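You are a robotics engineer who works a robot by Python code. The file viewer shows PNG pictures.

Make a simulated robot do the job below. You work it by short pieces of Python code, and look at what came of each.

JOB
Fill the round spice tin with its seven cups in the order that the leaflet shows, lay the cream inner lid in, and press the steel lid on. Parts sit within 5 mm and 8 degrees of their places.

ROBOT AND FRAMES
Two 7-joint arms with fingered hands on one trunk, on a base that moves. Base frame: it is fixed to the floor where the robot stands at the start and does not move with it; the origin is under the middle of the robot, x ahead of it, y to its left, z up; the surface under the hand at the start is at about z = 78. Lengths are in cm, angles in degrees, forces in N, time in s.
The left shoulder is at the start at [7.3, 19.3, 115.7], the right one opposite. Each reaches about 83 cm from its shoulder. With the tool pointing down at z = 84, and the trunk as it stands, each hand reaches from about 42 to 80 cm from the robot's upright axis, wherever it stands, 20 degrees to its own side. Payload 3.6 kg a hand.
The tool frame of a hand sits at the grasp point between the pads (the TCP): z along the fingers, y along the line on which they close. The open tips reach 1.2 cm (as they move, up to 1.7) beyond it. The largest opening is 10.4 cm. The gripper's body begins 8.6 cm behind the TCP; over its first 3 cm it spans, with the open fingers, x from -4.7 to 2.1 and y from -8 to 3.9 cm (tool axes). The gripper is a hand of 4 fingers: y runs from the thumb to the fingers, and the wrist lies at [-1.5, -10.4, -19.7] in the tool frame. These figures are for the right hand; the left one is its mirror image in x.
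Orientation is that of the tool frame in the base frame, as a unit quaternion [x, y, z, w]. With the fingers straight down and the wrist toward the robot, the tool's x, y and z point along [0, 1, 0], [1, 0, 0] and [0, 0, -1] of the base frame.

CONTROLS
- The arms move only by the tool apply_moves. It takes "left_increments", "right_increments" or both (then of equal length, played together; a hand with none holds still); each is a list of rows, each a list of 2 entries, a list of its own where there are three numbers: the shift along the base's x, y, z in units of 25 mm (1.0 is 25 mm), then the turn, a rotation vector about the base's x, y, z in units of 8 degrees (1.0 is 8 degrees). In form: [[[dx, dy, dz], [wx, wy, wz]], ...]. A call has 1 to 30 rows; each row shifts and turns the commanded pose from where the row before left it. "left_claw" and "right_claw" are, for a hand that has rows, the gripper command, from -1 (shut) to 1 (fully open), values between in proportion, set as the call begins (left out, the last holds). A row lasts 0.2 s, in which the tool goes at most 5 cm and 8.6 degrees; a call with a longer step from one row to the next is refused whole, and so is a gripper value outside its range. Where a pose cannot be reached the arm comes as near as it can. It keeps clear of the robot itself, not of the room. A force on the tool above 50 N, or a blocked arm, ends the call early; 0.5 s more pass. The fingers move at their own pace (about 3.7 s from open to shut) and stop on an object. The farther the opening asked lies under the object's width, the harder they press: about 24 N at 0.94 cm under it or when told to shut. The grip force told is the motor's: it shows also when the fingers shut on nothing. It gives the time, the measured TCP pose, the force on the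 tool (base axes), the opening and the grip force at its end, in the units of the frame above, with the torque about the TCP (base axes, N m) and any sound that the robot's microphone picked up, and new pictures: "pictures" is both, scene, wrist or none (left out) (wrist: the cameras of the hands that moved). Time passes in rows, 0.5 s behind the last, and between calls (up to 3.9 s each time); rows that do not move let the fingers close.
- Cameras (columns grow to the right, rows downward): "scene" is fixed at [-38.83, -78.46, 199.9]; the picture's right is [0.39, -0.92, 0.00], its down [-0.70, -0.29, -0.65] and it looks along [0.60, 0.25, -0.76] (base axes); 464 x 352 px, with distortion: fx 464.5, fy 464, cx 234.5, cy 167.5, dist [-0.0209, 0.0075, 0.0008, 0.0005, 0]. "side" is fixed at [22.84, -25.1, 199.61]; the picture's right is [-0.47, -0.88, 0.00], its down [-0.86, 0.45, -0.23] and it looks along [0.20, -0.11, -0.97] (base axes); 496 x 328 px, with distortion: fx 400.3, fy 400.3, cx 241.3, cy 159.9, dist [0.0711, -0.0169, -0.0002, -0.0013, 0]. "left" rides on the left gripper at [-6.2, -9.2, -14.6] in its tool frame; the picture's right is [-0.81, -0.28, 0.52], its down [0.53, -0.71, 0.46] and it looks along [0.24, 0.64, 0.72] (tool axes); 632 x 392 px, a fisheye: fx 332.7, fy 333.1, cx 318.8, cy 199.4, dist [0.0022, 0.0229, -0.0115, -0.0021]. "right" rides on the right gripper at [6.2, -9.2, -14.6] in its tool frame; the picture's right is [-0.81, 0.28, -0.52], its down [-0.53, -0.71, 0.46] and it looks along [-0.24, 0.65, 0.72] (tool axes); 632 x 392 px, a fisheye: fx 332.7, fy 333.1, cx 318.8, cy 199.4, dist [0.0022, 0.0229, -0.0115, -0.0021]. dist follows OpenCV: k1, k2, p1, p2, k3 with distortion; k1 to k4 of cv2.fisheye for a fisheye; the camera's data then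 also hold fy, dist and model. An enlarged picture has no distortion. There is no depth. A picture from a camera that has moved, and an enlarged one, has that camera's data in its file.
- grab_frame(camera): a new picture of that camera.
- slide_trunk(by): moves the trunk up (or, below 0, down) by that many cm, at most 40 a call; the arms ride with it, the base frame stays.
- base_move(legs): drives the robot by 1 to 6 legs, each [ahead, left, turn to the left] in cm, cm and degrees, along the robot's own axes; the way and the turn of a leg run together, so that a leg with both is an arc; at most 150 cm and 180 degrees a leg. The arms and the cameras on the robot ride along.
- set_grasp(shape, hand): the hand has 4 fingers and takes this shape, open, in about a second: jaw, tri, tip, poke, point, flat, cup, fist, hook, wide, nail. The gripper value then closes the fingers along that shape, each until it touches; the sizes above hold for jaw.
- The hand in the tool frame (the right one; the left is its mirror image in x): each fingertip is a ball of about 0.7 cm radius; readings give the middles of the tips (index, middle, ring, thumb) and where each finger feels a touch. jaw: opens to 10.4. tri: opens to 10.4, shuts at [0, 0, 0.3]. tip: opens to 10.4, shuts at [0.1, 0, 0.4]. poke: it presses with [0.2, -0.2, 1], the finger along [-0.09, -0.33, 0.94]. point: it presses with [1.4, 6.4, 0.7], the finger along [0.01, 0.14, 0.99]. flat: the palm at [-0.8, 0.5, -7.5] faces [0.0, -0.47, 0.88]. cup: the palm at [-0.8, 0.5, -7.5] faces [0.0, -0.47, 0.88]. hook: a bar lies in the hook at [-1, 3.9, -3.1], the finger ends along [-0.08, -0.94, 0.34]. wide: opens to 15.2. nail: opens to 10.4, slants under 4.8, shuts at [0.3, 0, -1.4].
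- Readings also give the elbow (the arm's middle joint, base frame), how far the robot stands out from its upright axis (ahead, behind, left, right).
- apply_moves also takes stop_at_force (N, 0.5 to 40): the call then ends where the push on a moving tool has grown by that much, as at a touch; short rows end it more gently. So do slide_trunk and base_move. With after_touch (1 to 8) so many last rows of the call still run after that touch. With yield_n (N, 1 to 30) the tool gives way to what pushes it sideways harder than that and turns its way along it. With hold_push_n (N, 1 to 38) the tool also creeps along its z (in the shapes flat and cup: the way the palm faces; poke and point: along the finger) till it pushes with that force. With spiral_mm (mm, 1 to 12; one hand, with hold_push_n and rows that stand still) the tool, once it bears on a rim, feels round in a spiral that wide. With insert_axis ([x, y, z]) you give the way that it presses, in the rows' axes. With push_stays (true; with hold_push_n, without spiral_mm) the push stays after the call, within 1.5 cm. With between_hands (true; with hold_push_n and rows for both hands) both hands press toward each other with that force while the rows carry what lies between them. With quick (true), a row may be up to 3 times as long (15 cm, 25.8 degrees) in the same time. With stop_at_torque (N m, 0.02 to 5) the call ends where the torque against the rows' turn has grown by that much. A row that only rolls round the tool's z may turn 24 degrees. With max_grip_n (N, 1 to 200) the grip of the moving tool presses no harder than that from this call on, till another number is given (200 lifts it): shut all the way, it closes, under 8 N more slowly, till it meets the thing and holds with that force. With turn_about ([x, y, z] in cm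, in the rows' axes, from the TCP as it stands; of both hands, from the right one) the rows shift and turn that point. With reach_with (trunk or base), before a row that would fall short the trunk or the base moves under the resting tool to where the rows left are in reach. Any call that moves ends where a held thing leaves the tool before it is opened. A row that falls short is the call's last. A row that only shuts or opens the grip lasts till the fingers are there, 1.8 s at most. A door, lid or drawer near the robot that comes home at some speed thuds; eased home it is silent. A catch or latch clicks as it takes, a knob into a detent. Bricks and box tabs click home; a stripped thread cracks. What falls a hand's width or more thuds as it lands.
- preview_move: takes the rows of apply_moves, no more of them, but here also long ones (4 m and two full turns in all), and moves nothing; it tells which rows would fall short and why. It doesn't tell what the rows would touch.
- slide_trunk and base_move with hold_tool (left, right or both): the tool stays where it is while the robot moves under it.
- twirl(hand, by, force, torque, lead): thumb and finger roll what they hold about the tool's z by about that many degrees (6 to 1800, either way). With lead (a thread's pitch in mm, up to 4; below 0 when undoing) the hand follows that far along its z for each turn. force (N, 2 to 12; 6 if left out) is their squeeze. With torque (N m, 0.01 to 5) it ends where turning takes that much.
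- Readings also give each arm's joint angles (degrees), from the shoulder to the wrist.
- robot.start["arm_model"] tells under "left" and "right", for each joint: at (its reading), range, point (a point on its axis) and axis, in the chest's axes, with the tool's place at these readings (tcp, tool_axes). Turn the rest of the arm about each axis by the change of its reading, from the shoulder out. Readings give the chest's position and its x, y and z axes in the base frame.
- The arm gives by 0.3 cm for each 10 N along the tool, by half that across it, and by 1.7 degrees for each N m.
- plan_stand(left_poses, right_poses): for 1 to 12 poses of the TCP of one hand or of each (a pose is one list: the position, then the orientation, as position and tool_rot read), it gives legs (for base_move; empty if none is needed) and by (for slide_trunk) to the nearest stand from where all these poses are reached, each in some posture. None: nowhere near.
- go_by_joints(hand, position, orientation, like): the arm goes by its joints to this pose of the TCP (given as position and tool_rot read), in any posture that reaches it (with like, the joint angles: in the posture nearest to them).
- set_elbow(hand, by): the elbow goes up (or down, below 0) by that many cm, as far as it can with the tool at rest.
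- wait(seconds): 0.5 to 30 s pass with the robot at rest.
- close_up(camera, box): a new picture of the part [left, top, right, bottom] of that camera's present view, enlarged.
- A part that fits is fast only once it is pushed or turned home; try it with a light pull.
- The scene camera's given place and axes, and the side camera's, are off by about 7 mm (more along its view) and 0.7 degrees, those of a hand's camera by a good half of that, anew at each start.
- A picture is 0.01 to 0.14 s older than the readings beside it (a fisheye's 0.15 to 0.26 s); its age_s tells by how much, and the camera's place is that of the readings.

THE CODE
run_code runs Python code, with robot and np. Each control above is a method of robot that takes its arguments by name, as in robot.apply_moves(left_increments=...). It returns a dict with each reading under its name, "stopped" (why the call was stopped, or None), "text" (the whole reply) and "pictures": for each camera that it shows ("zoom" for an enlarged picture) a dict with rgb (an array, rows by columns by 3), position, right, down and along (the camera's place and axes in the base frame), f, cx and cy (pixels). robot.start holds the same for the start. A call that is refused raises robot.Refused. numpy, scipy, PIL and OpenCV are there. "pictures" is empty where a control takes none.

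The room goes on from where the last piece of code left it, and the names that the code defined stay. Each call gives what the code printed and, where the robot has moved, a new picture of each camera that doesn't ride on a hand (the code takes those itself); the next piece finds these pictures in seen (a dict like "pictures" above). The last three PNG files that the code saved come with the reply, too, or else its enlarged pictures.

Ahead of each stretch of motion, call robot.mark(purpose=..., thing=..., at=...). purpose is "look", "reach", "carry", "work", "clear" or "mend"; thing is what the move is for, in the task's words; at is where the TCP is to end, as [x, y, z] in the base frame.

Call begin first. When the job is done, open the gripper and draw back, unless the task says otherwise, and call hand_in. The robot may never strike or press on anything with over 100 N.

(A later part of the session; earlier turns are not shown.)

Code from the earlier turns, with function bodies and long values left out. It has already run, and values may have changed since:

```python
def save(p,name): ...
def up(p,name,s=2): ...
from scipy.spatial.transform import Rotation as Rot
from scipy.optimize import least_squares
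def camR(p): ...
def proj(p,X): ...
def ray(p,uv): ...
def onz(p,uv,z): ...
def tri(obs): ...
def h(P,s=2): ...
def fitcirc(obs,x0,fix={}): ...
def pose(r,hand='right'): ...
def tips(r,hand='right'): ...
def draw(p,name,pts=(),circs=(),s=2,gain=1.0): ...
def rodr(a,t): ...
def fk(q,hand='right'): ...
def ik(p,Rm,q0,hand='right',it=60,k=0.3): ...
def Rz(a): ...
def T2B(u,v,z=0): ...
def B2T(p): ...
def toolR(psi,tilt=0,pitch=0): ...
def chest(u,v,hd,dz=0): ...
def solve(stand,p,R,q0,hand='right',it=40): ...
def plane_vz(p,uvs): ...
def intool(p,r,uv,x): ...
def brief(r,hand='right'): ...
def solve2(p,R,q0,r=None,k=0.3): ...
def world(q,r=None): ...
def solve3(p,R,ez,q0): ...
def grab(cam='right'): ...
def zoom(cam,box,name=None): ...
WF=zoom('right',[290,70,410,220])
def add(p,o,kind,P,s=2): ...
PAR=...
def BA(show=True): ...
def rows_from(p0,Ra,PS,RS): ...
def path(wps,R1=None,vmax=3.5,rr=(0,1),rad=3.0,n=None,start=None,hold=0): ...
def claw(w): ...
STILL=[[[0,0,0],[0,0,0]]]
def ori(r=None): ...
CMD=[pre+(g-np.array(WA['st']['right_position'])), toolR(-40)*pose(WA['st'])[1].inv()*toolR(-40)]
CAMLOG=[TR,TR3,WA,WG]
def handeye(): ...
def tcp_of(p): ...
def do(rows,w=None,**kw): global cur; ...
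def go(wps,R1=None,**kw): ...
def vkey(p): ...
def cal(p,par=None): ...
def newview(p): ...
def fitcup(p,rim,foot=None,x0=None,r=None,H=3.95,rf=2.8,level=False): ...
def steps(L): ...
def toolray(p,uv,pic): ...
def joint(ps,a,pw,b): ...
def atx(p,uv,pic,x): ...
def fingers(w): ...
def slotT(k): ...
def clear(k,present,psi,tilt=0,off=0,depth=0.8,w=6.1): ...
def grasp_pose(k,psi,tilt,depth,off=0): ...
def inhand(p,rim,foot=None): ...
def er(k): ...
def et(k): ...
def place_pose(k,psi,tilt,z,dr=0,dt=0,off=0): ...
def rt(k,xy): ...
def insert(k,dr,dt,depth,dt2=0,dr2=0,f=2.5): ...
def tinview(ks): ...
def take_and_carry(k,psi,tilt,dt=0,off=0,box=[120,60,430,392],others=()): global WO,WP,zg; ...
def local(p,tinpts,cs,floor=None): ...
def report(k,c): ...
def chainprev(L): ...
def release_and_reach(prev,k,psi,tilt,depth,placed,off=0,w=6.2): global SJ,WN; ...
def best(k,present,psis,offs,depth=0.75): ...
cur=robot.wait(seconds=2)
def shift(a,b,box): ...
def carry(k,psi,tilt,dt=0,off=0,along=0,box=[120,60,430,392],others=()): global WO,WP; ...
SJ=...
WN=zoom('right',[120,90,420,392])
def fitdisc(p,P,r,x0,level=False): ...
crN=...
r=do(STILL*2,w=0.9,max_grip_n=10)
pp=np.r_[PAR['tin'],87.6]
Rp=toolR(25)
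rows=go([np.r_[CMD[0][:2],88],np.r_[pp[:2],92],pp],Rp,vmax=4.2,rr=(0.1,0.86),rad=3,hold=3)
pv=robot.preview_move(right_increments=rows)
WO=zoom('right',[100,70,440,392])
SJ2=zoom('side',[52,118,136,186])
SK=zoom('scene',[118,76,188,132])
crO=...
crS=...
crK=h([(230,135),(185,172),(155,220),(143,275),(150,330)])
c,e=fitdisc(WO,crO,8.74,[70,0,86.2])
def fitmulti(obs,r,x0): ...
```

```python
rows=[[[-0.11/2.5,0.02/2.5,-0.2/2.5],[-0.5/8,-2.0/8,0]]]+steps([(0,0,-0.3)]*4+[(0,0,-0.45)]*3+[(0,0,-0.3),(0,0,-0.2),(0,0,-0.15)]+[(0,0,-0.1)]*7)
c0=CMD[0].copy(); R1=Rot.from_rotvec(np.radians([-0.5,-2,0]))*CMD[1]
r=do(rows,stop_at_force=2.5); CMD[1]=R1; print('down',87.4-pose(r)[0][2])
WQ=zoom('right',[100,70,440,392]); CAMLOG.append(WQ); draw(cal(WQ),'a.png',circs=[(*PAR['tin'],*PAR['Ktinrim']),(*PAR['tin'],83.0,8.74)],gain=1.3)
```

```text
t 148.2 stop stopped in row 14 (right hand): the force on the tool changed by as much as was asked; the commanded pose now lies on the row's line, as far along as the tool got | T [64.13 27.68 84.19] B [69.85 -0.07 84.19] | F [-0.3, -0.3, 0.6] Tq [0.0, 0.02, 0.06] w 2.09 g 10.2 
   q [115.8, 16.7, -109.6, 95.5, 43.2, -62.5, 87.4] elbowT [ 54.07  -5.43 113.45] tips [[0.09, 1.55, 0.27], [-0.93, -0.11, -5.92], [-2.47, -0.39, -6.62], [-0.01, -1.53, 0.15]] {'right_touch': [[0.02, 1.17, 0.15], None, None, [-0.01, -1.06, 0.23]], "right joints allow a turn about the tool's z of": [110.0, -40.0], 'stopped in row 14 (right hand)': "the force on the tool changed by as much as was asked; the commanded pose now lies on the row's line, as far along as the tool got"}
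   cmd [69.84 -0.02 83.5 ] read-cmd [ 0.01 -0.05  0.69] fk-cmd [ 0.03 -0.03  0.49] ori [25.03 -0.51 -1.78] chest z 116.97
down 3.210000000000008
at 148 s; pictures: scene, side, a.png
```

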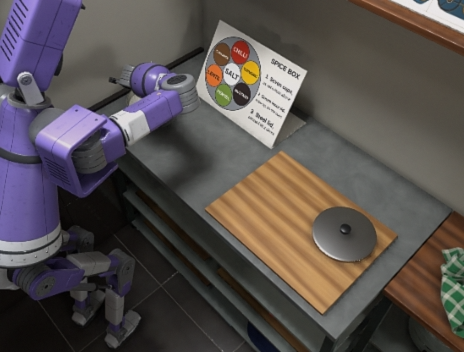

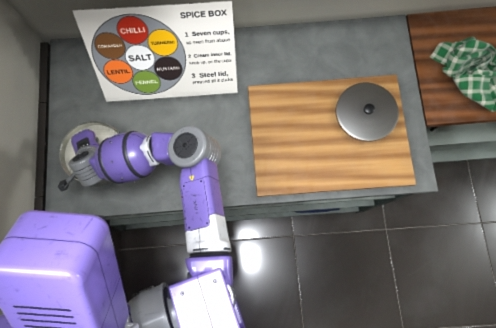

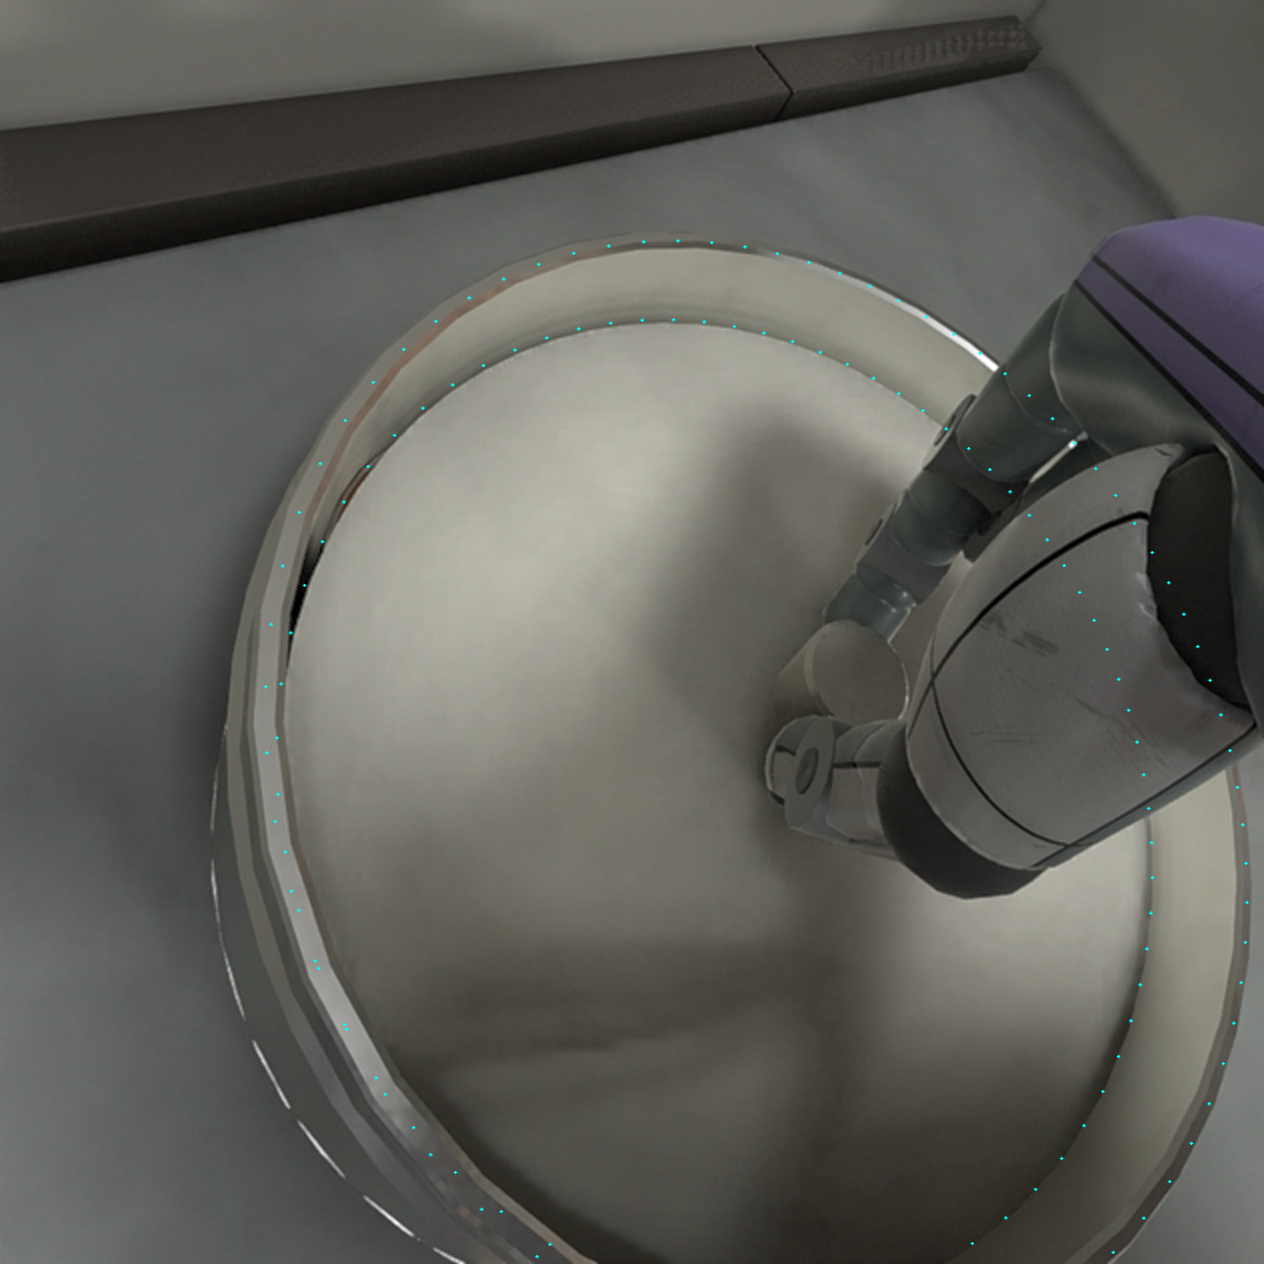

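```python
sx={'x':PAR['steel'][0],'y':PAR['steel'][1]}
print('head lower edge',fitcirc([(cal(WF),h([(727,490),(745,540),(790,588),(840,607)]))],[43,-80,81.8,1.6],sx),'stem foot',fitcirc([(cal(WF),h([(717,562),(728,588),(750,607),(775,612)]))],[43,-80,80.5,0.8],sx))
CMD[0]=np.array([69.86,-0.05,84.1])
robot.mark(purpose='clear',thing='cream inner lid',at=[69.9,0,90.0])
do(STILL,w=3.2)
Rg=toolR(-35); g=np.r_[PAR['steel']+[0.1,-0.15],82.35+0.32]
rows=go([np.r_[CMD[0][:2],90.5],np.r_[g[:2],89],g],Rg,vmax=4.7,rr=(0.1,0.88),rad=3,hold=3)
pv=robot.preview_move(right_increments=rows); print(len(rows),pv['text'],np.linalg.norm(np.array(rows)[:,0],axis=1).max()*2.5)
if cur['right_gripper_force']<1 and pv['text'].startswith('every'):
    robot.mark(purpose='reach',thing='steel lid',at=[float(x) for x in g])
    do(rows,w=5.2)
    WN=zoom('right',[100,70,440,392]); CAMLOG.append(WN); draw(cal(WN),'a.png',tips(cur),circs=[(*PAR['steel'],*PAR['Ksteel']),(*PAR['steel'],*PAR['Ksteelknob'])],gain=1.4)
    SJ=zoom('side',[52,118,136,186]); draw(cal(SJ),'b.png',circs=[(*PAR['tin'],*PAR['Ktinrim']),(*PAR['tin'],83.0,8.74),(*PAR['tin'],84.47,1.08)],gain=1.2)
    SK=zoom('scene',[305,200,385,266]); draw(cal(SK),'c.png',tips(cur),circs=[(*PAR['steel'],*PAR['Ksteel'])],gain=1.5)
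```

```text
head lower edge (array([ 43.22, -79.9 ,  81.83,   1.57]), 0.008) stem foot (array([ 43.22, -79.9 ,  80.46,   0.72]), 0.01)
t 149.5 stop None | T [64.15 27.67 84.2 ] B [69.86 -0.08 84.2 ] | F [-0.4, -0.5, 0.7] Tq [-0.02, 0.05, -0.01] w 3.01 g 0.0 
   q [115.8, 16.7, -109.6, 95.6, 43.1, -62.5, 87.5] elbowT [ 54.07  -5.43 113.45] tips [[0.06, 1.96, 0.29], [-0.93, -0.11, -5.92], [-2.47, -0.39, -6.62], [0.02, -2.19, 0.18]] {'left_mean force': [-0.06, 0.09, -0.11], 'right_mean force': [0.07, 0.02, 0.57], 'right_touch': [None, None, None, [0.38, -2.47, 1.16]], "right joints allow a turn about the tool's z of": [110.0, -40.0]}
   cmd [69.86 -0.05 84.1 ] read-cmd [ 0.   -0.03  0.1 ] fk-cmd [-0.01  0.05 -0.09] ori [25.03 -0.43 -1.86] chest z 116.98
28 right hand would fall short: row 24 (row 24: the arm is stretched; short by 1.3 cm and 0.0 degrees; the last pose is in reach with the trunk moved by -5.0 cm; with reach_with the robot looks for a place from which the rows are in reach)
right fingertips at the last pose, as now bent (base frame): [[44.4, -81.7, 82.4], [42.5, -80.4, 88.6], [41.0, -81.1, 89.3], [42.2, -78.2, 82.5]] 4.565037383950285
at 149 s; pictures: scene, side
```

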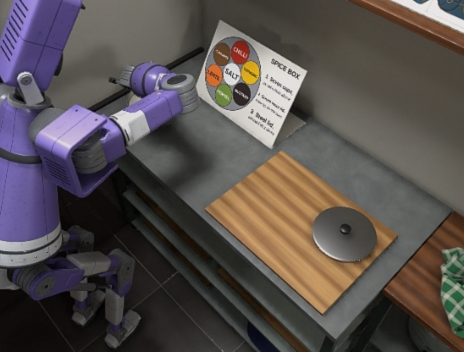

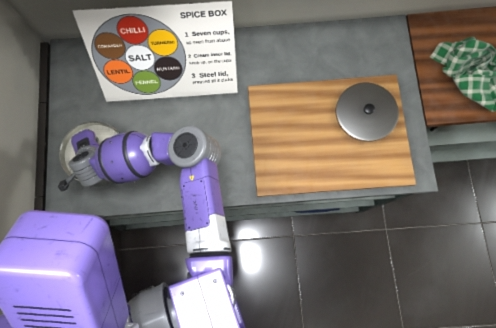

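```python
for ps,tl,pt in ((-52,0,0),(-52,0,-6),(-52,0,6),(-30,-20,0),(-22,-25,0)):
    Rg=toolR(ps,tl,pt); g=np.r_[PAR['steel']+[0.1,-0.15],82.35]-Rg.apply([0,0,0.32])
    rows=go([np.r_[CMD[0][:2],90.5],np.r_[g[:2],89],g],Rg,vmax=4.7,rr=(0.1,0.88),rad=3,hold=3)
    x,R,P=world(cur['right_joint angles']); w=g+Rg.apply([-1.5,-10.4,-19.7])
    print(ps,tl,pt,'shoulder-wrist',np.linalg.norm(w-P[1]).round(1),robot.preview_move(right_increments=rows)['text'].split('\n')[0])
print(np.linalg.norm(P[3]-P[1])+np.linalg.norm(P[5]-P[3]))
Rg=toolR(-48); g=np.r_[PAR['steel']+[0.1,-0.15],82.67]
print(robot.plan_stand(right_poses=[[*map(float,g),*map(float,Rg.as_quat())],[70,0,88,*map(float,toolR(25).as_quat())]])['text'])
```

```text
-52 0 0 shoulder-wrist 60.2 every row is in reach
-52 0 -6 shoulder-wrist 58.5 every row is in reach
-52 0 6 shoulder-wrist 62.1 right hand would fall short: row 22, 23, 24 (row 22: the arm is stretched; short by 0.8 cm and 0.0 degrees; the last pose is in reach with the trunk moved by -10.0 cm; with reach_with the robot looks for a place from which the rows are in reach)
-30 -20 0 shoulder-wrist 59.5 every row is in reach
-22 -25 0 shoulder-wrist 58.8 every row is in reach
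60.285465404214705
legs: [[0.0, -15.0, 0.0], [0.0, 0.0, 15.0]]
by: 0.0
at 149 s; pictures: scene, side
```

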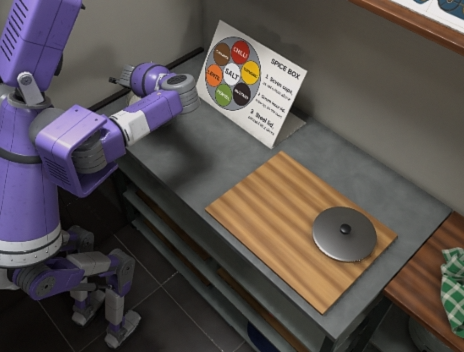

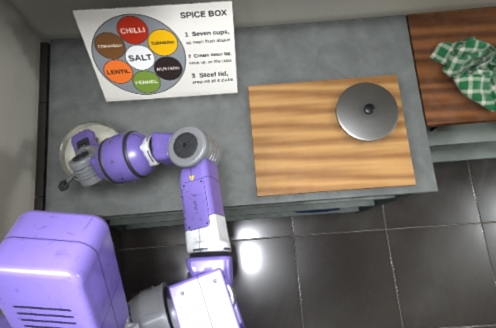

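```python
PT=-4.5
Rg=toolR(-52,0,PT); g=np.r_[PAR['steel']+[0.1,-0.15],82.38]-Rg.apply([0,0,0.32])
rows=go([np.r_[CMD[0][:2],90.5],np.r_[g[:2],89],g],Rg,vmax=4.7,rr=(0.1,0.85),rad=3,hold=3)
pv=robot.preview_move(right_increments=rows); print(len(rows),pv['text'])
if pv['text'].startswith('every'):
    robot.mark(purpose='reach',thing='steel lid',at=[float(x) for x in g])
    do(rows,w=5.2)
    WN=zoom('right',[100,70,440,392]); CAMLOG.append(WN); draw(cal(WN),'a.png',tips(cur),circs=[(*PAR['steel'],*PAR['Ksteel']),(*PAR['steel'],*PAR['Ksteelknob'])],gain=1.4)
    SJ=zoom('side',[52,118,136,186]); draw(cal(SJ),'b.png',circs=[(*PAR['tin'],*PAR['Ktinrim']),(*PAR['tin'],83.0,8.74),(*PAR['tin'],84.47,1.08)],gain=1.2)
    WK=zoom('right',[270,190,380,300]); draw(cal(WK),'c.png',tips(cur),gain=1.8)
```

```text
28 every row is in reach
right fingertips at the last pose, as now bent (base frame): [[43.9, -81.9, 82.6], [42.3, -79.7, 88.6], [40.7, -79.9, 89.3], [42.8, -78.0, 82.4]]
t 155.1 stop None | T [ 71.26 -56.38  82.83] B [ 43.01 -80.05  82.83] | F [-0.7, 0.3, -0.2] Tq [-0.06, -0.01, -0.01] w 5.25 g 0.0 
   q [106.3, 73.7, -117.3, 35.7, 90.9, -29.9, 44.7] elbowT [ 40.76 -32.68 112.43] tips [[-0.05, 3.31, 0.31], [-0.83, -0.43, -4.71], [-2.51, -0.72, -5.6], [0.01, -3.44, 0.27]] {'left_mean force': [-0.07, 0.47, 0.1], 'right_mean force': [0.05, 0.0, -0.08], "right joints allow a turn about the tool's z of": [30.0, 0.0]}
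   cmd [ 43.32 -80.03  82.7 ] read-cmd [-0.31 -0.02  0.13] fk-cmd [-0.06 -0.01  0.04] ori [-52.11  -0.08  -4.27] chest z 116.94
at 155 s; pictures: scene, side, a.png, b.png, c.png
```

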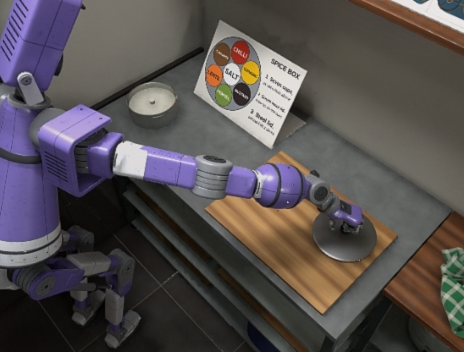

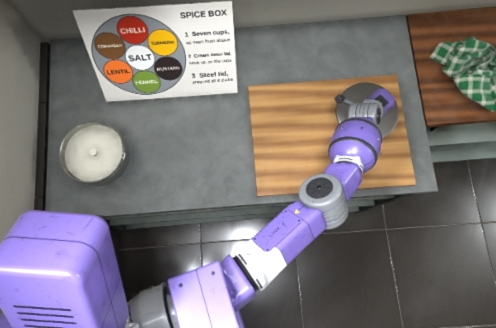

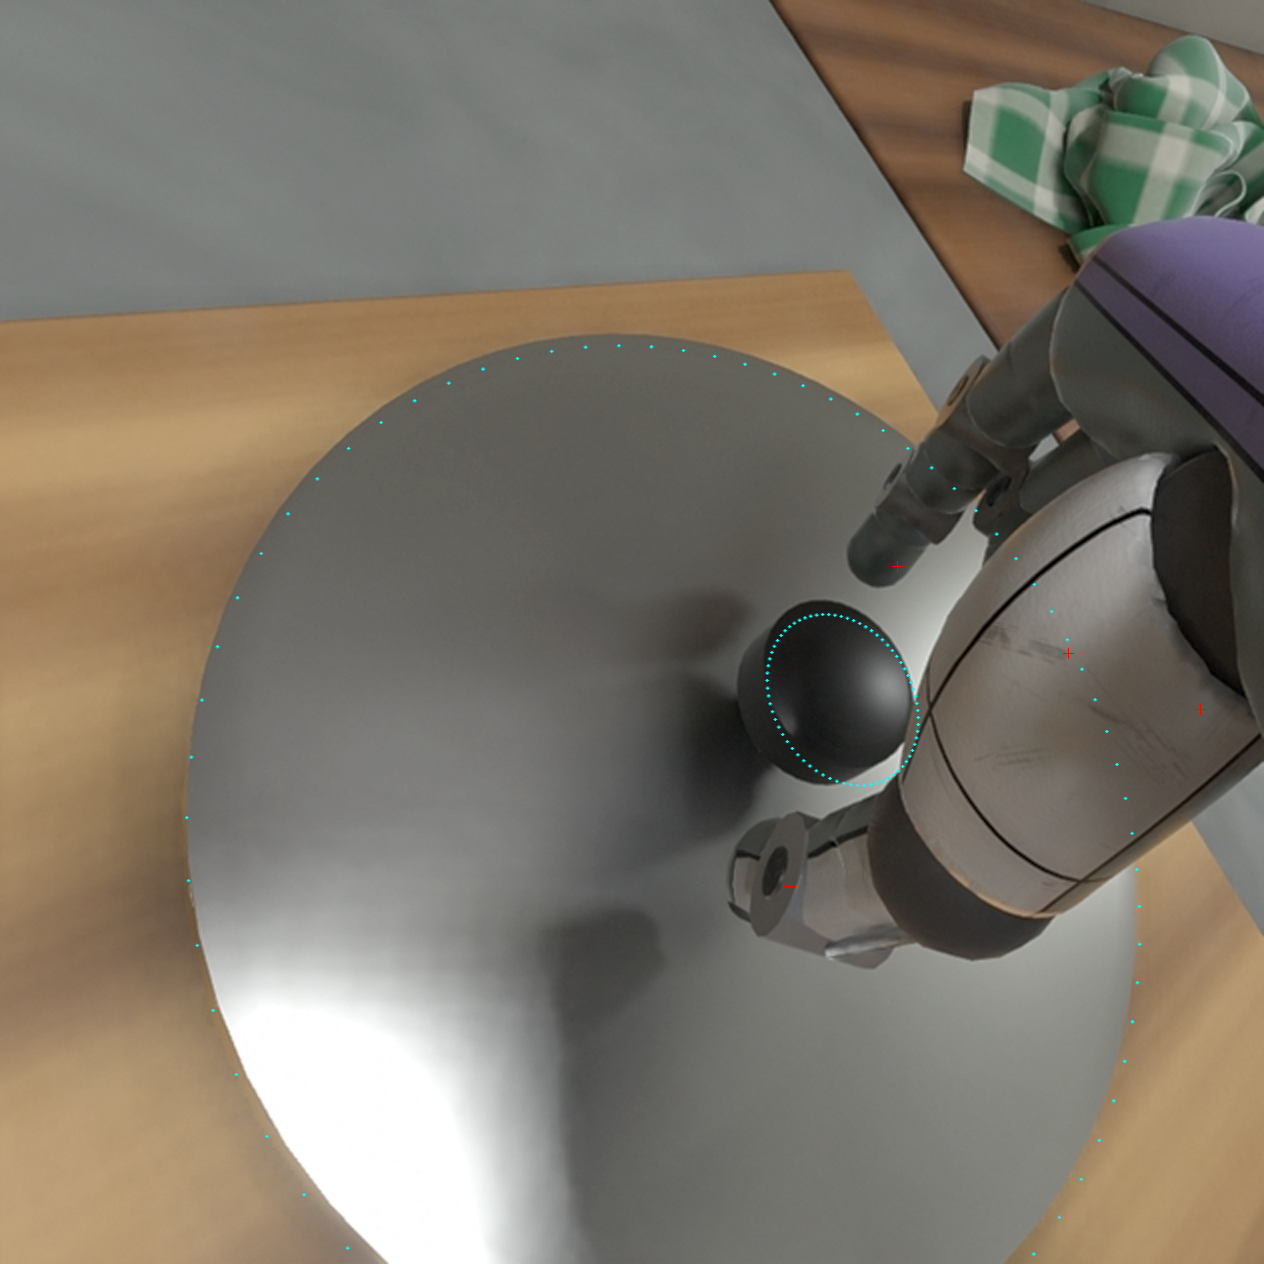

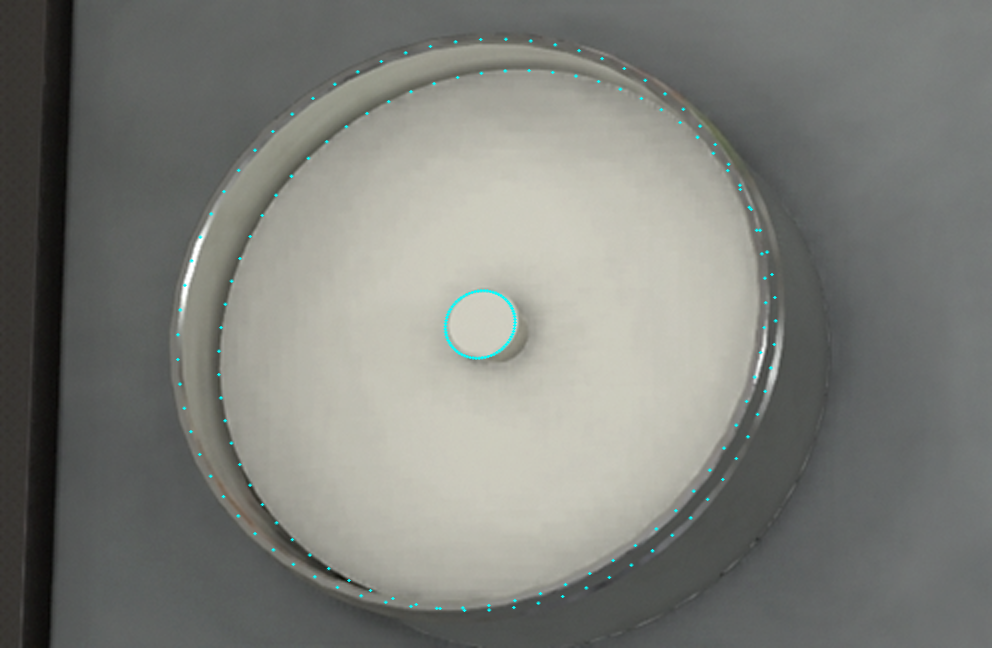

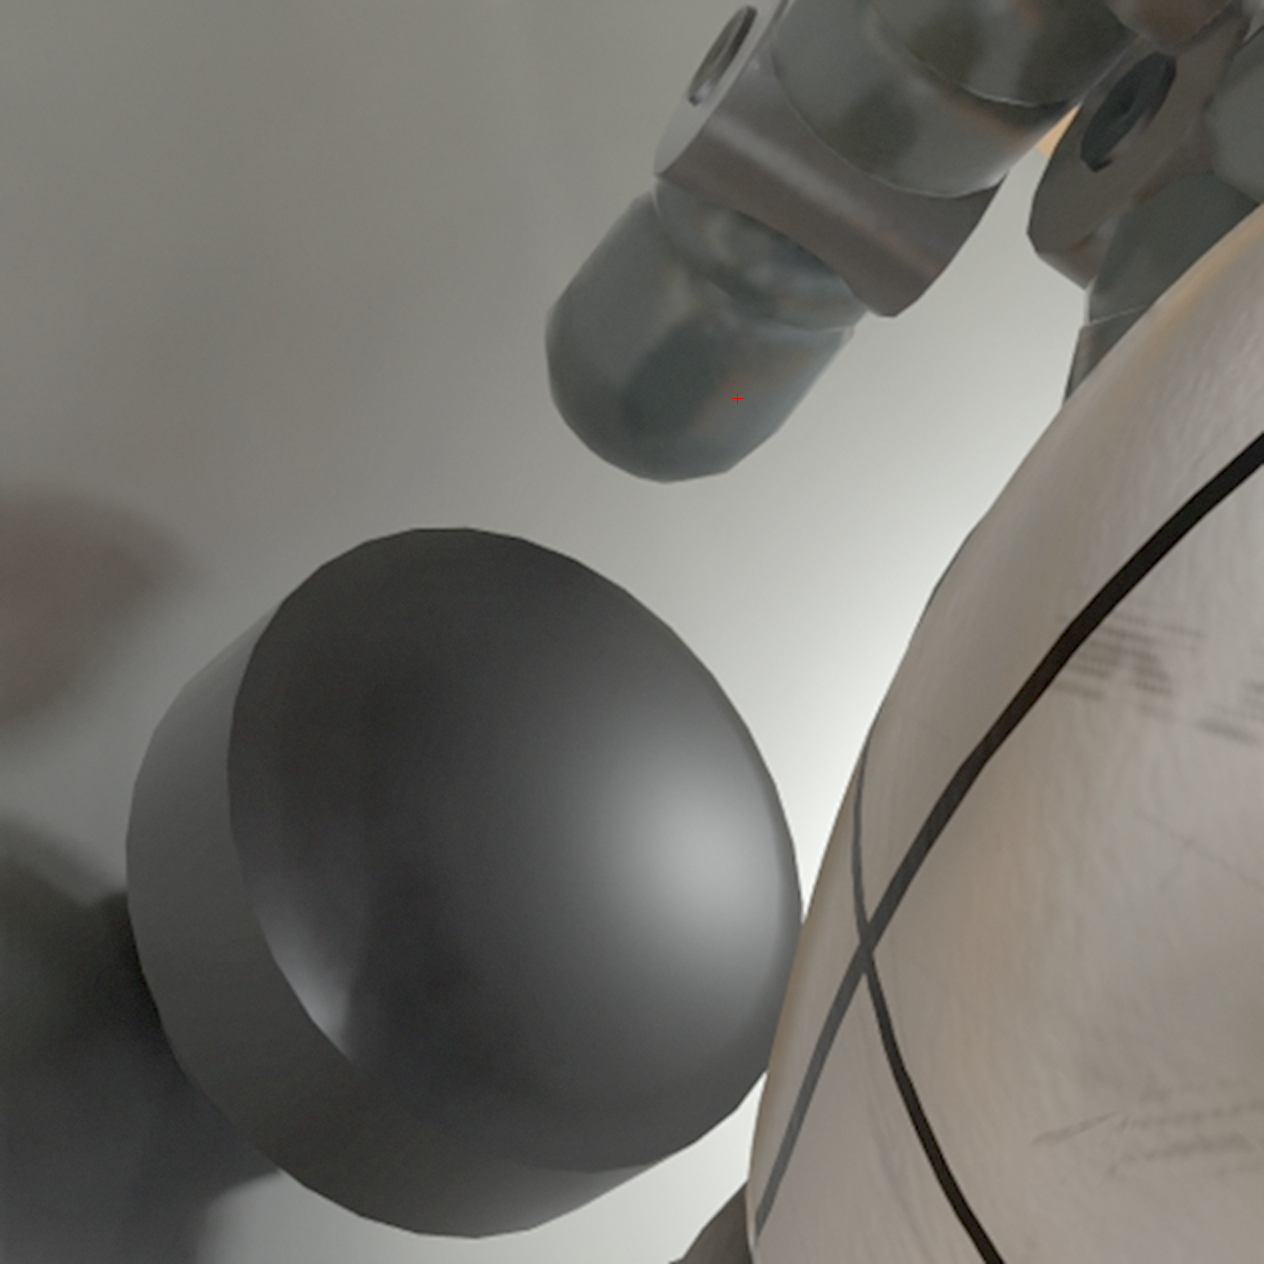

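```python
stN=h([(610,333),(510,347),(410,391),(320,467),(250,570),(205,690),(189,820),(203,950),(240,1055),(310,1180),(370,1247),(720,347),(820,384),(900,435),(1136,900),(1125,1020),(1085,1140),(1025,1240)])
knN=h([(445,527),(365,543),(290,596),(245,675),(228,770),(240,870),(280,970),(345,1055),(520,1158),(600,1170),(690,1143),(755,1085),(800,900),(775,790),(720,690),(630,595),(530,542)])
fitdisc(WN,stN,9.57,[43.2,-80,80.4]); c,e=fitdisc(WN,stN,9.57,[43.2,-80,80.4],True); ck,ek=fitdisc(WK,knN,1.59,[43.2,-80,82.8],True)
T,R=tcp_of(WN); xh=toolR(-52).apply([1,0,0]); yh=toolR(-52).apply([0,1,0]); pin=T+R.apply([0.03,0,0.32])
for cc in (c,ck): d=cc[0]-pin; print(d@xh,d@yh,d[2])
print(fitcirc([(cal(WK),knN)],[43,-80,82.8,1.59],{'z':c[0][2]+2.41}))
```

```text
centre [ 43.36 -80.06  80.44] lean [-0.67  0.13] rms 0.026 in tool [ 0.08 -0.22  2.33]
centre [ 43.43 -80.1   80.43] lean [-0.  0.] rms 0.034 in tool [ 0.14 -0.17  2.34]
centre [ 43.43 -80.11  82.79] lean [0. 0.] rms 0.007 in tool [ 0.13  0.03 -0.01]
0.10455319301734863 -0.014359619687420498 -2.0245510244674847
0.1037892776946615 0.00098278414497898 0.3337141284248588
(array([ 43.44, -80.07,  82.84,   1.58]), 0.007)
at 155 s; pictures: none, as the robot has not moved
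```

```python
r=do(steps([0.08*xh+[0,0,-0.13]])+STILL*6,w=1.8,max_grip_n=18)
pp=np.r_[PAR['tin']+[0.05,0],85.2+1.1+1.05+2.2]; Rp=toolR(25,0,PT)
rows=go([np.r_[CMD[0][:2],89],np.r_[pp[:2],93.5],pp],Rp,vmax=4.4,rr=(0.1,0.86),rad=3,hold=3)
pv=robot.preview_move(right_increments=rows); print(len(rows),pv['text'])
WK=zoom('right',[270,190,380,300]); draw(cal(WK),'c.png',gain=1.8)
if r['right_gripper_force']>10 and r['right_gripper_width']>2.3 and pv['text'].startswith('every'):
    robot.mark(purpose='carry',thing='steel lid',at=[float(pp[0]),float(pp[1]),87.6])
    r=do(rows[:2]+STILL*2)
WO=zoom('right',[100,70,440,392]); CAMLOG.append(WO); draw(cal(WO),'a.png',gain=1.3)
```

```text
t 157.0 stop None | T [ 71.59 -56.23  82.58] B [ 43.37 -80.04  82.58] | F [0.4, 0.3, 0.4] Tq [0.03, 0.02, 0.01] w 2.38 g 15.7 
   q [105.7, 73.3, -117.2, 35.2, 91.4, -29.7, 44.6] elbowT [ 41.26 -32.19 112.15] tips [[0.06, 1.9, 0.39], [-0.8, -0.36, -5.62], [-2.55, -0.56, -6.37], [0.02, -2.08, 0.27]] {'left_mean force': [-0.17, -0.1, 0.02], 'right_mean force': [-0.04, -0.21, 0.12], 'right_touch': [[0.07, 1.56, 0.36], None, None, [0.03, -1.58, 0.21]], "right joints allow a turn about the tool's z of": [20.0, 0.0]}
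   cmd [ 43.39 -80.01  82.57] read-cmd [-0.02 -0.03  0.01] fk-cmd [-0.06 -0.01 -0.06] ori [-51.99  -0.08  -4.27] chest z 116.94
29 every row is in reach
right fingertips at the last pose, as now bent (base frame): [[72.0, -0.1, 89.3], [69.2, -1.0, 95.1], [69.0, -2.7, 95.9], [68.0, -0.2, 89.1]]
t 158.2 stop None | T [ 71.62 -56.33  84.67] B [ 43.36 -80.14  84.67] | F [1.0, 0.0, -0.8] Tq [-0.01, 0.04, -0.01] w 2.34 g 15.8 
   q [110.7, 75.9, -116.9, 39.1, 85.9, -32.8, 46.3] elbowT [ 40.23 -32.98 113.57] tips [[0.06, 1.9, 0.39], [-0.8, -0.25, -5.91], [-2.51, -0.42, -6.67], [-0.09, -2.11, 0.28]] {'left_mean force': [-0.2, 0.0, -0.04], 'right_mean force': [0.2, -0.01, -1.48], 'right_touch': [[-0.02, 1.54, 0.37], None, None, [-0.11, -1.62, 0.27]], "right joints allow a turn about the tool's z of": [30.0, -10.0]}
   cmd [ 43.39 -80.01  84.62] read-cmd [-0.03 -0.13  0.05] fk-cmd [-0.01  0.03 -0.12] ori [-52.11  -0.08  -4.27] chest z 116.94
at 158 s; pictures: scene, side, c.png, a.png
```

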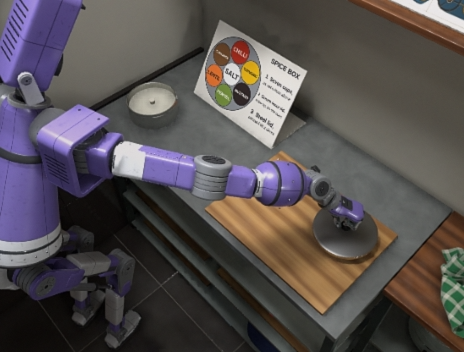

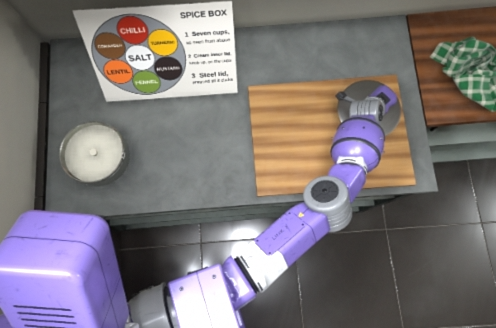

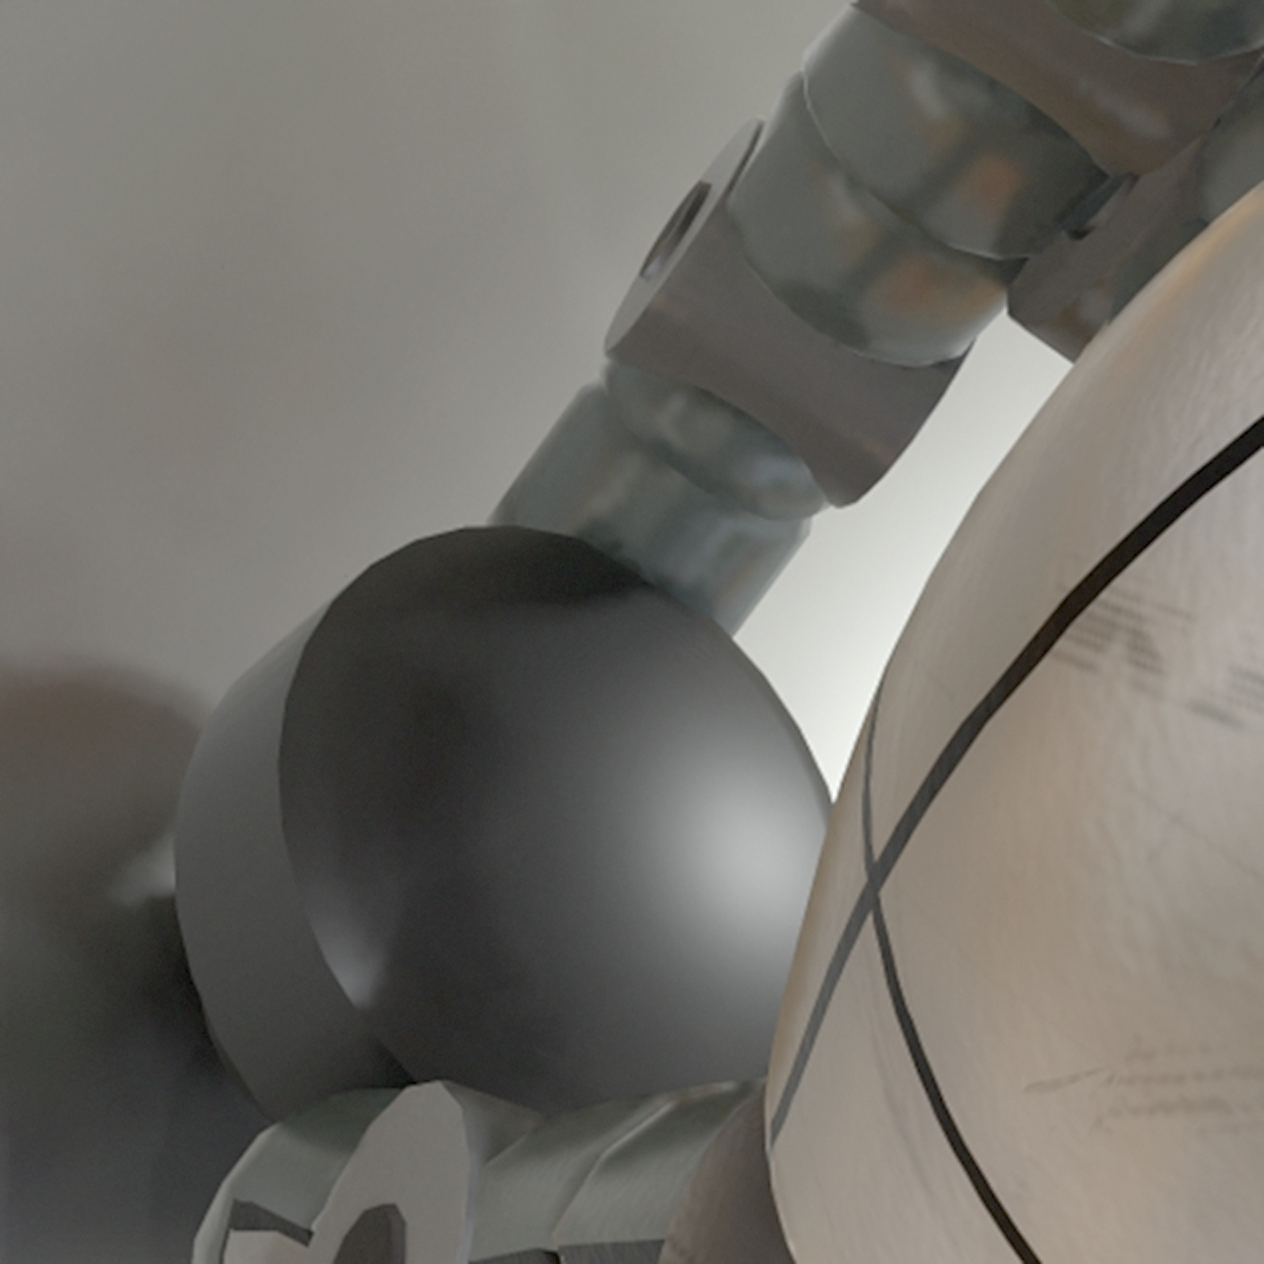

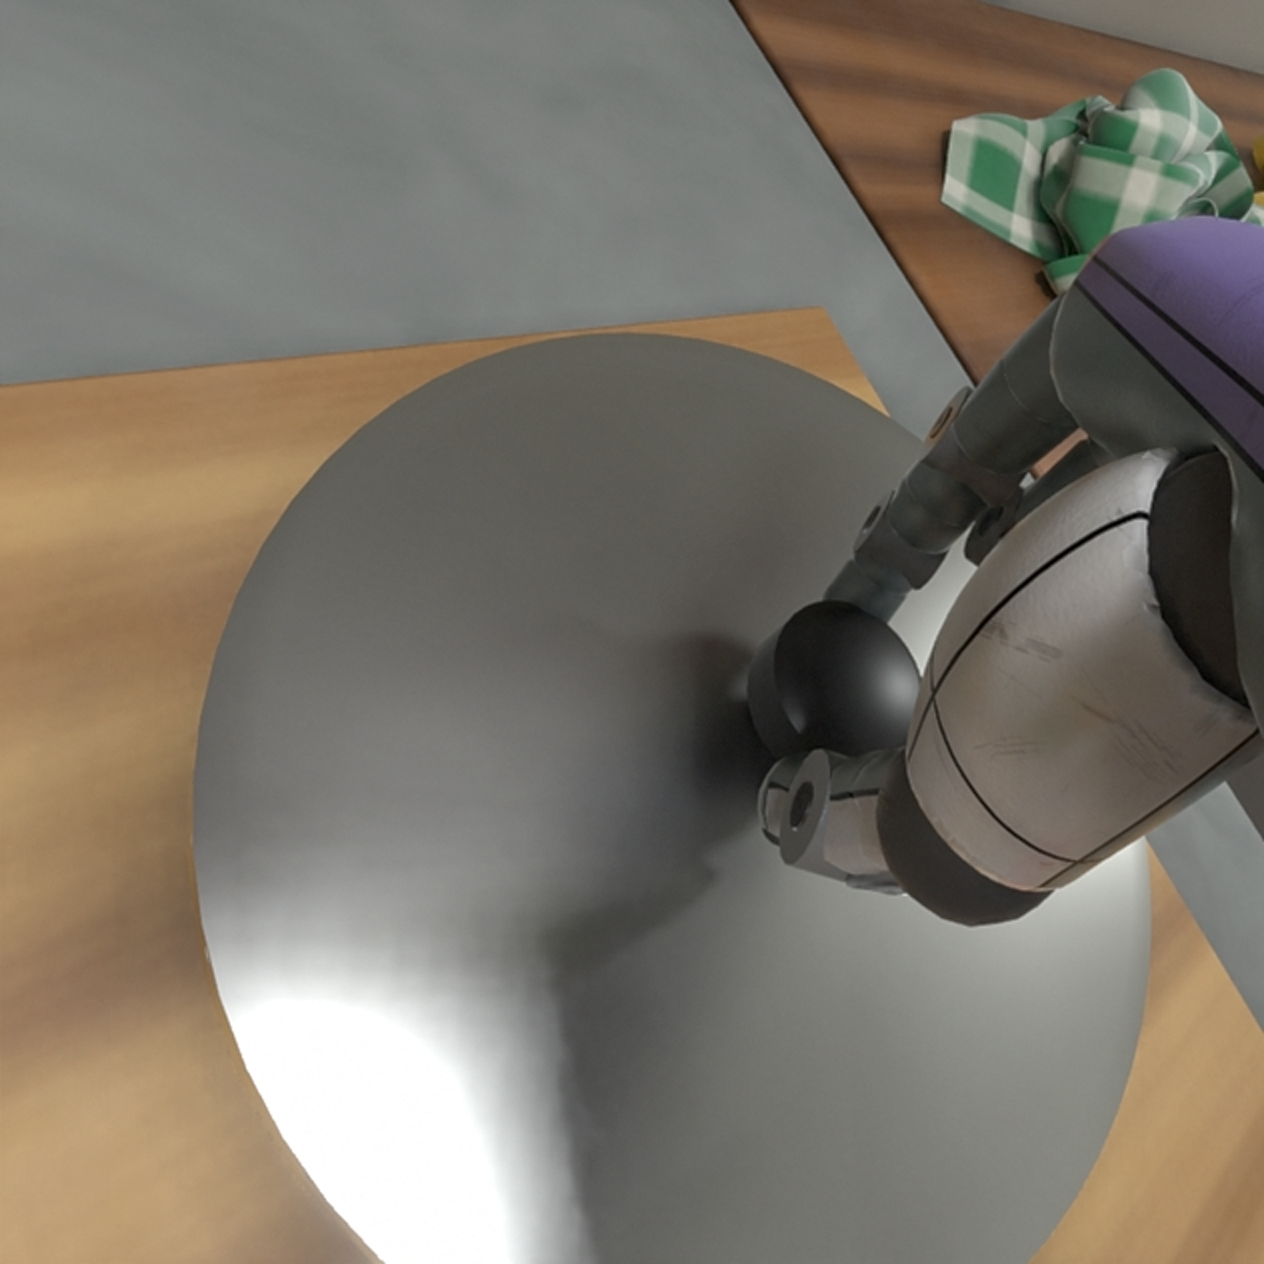

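```python
WQc=WQ
pp=np.r_[PAR['tin']+[0.05,0],89.5]
rows=go([np.r_[CMD[0][:2],89],np.r_[pp[:2],93.5],pp],Rp,vmax=4.4,rr=(0.08,0.86),rad=3,hold=3)
pv=robot.preview_move(right_increments=rows); print(len(rows),pv['text'])
if pv['text'].startswith('every'): do(rows)
WO=zoom('right',[100,70,440,392]); CAMLOG.append(WO); draw(cal(WO),'a.png',circs=[(*PAR['tin'],*PAR['Ktinfoot'])],gain=1.5)
SJ2=zoom('side',[50,116,136,186]); draw(cal(SJ2),'b.png',gain=1.4)
SK=zoom('scene',[118,76,188,132]); draw(cal(SK),'c.png',gain=1.6)
```

```text
28 every row is in reach
right fingertips at the last pose, as now bent (base frame): [[72.0, 0.0, 89.3], [69.5, -0.9, 95.4], [69.2, -2.6, 96.1], [68.0, -0.2, 89.1]]
t 163.8 stop None | T [64.2  27.79 89.43] B [69.96  0.01 89.43] | F [-0.2, 1.2, -1.3] Tq [0.01, -0.03, 0.01] w 2.36 g 14.1 
   q [120.9, 18.4, -107.6, 100.1, 45.7, -65.2, 87.9] elbowT [ 54.19  -6.32 116.91] tips [[0.06, 1.9, 0.39], [-0.8, -0.25, -5.91], [-2.51, -0.42, -6.67], [0.0, -2.15, 0.33]] {'left_mean force': [0.08, -0.02, -0.39], 'right_mean force': [0.24, 0.2, -1.54], 'right_touch': [[0.08, 1.42, 0.4], None, None, [-0.02, -1.76, 0.33]], "right joints allow a turn about the tool's z of": [120.0, -40.0]}
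   cmd [70.   -0.04 89.5 ] read-cmd [-0.04  0.05 -0.07] fk-cmd [ 0.06  0.13 -0.06] ori [24.7   0.03 -4.29] chest z 117.31
at 164 s; pictures: scene, side, a.png, b.png, c.png
```

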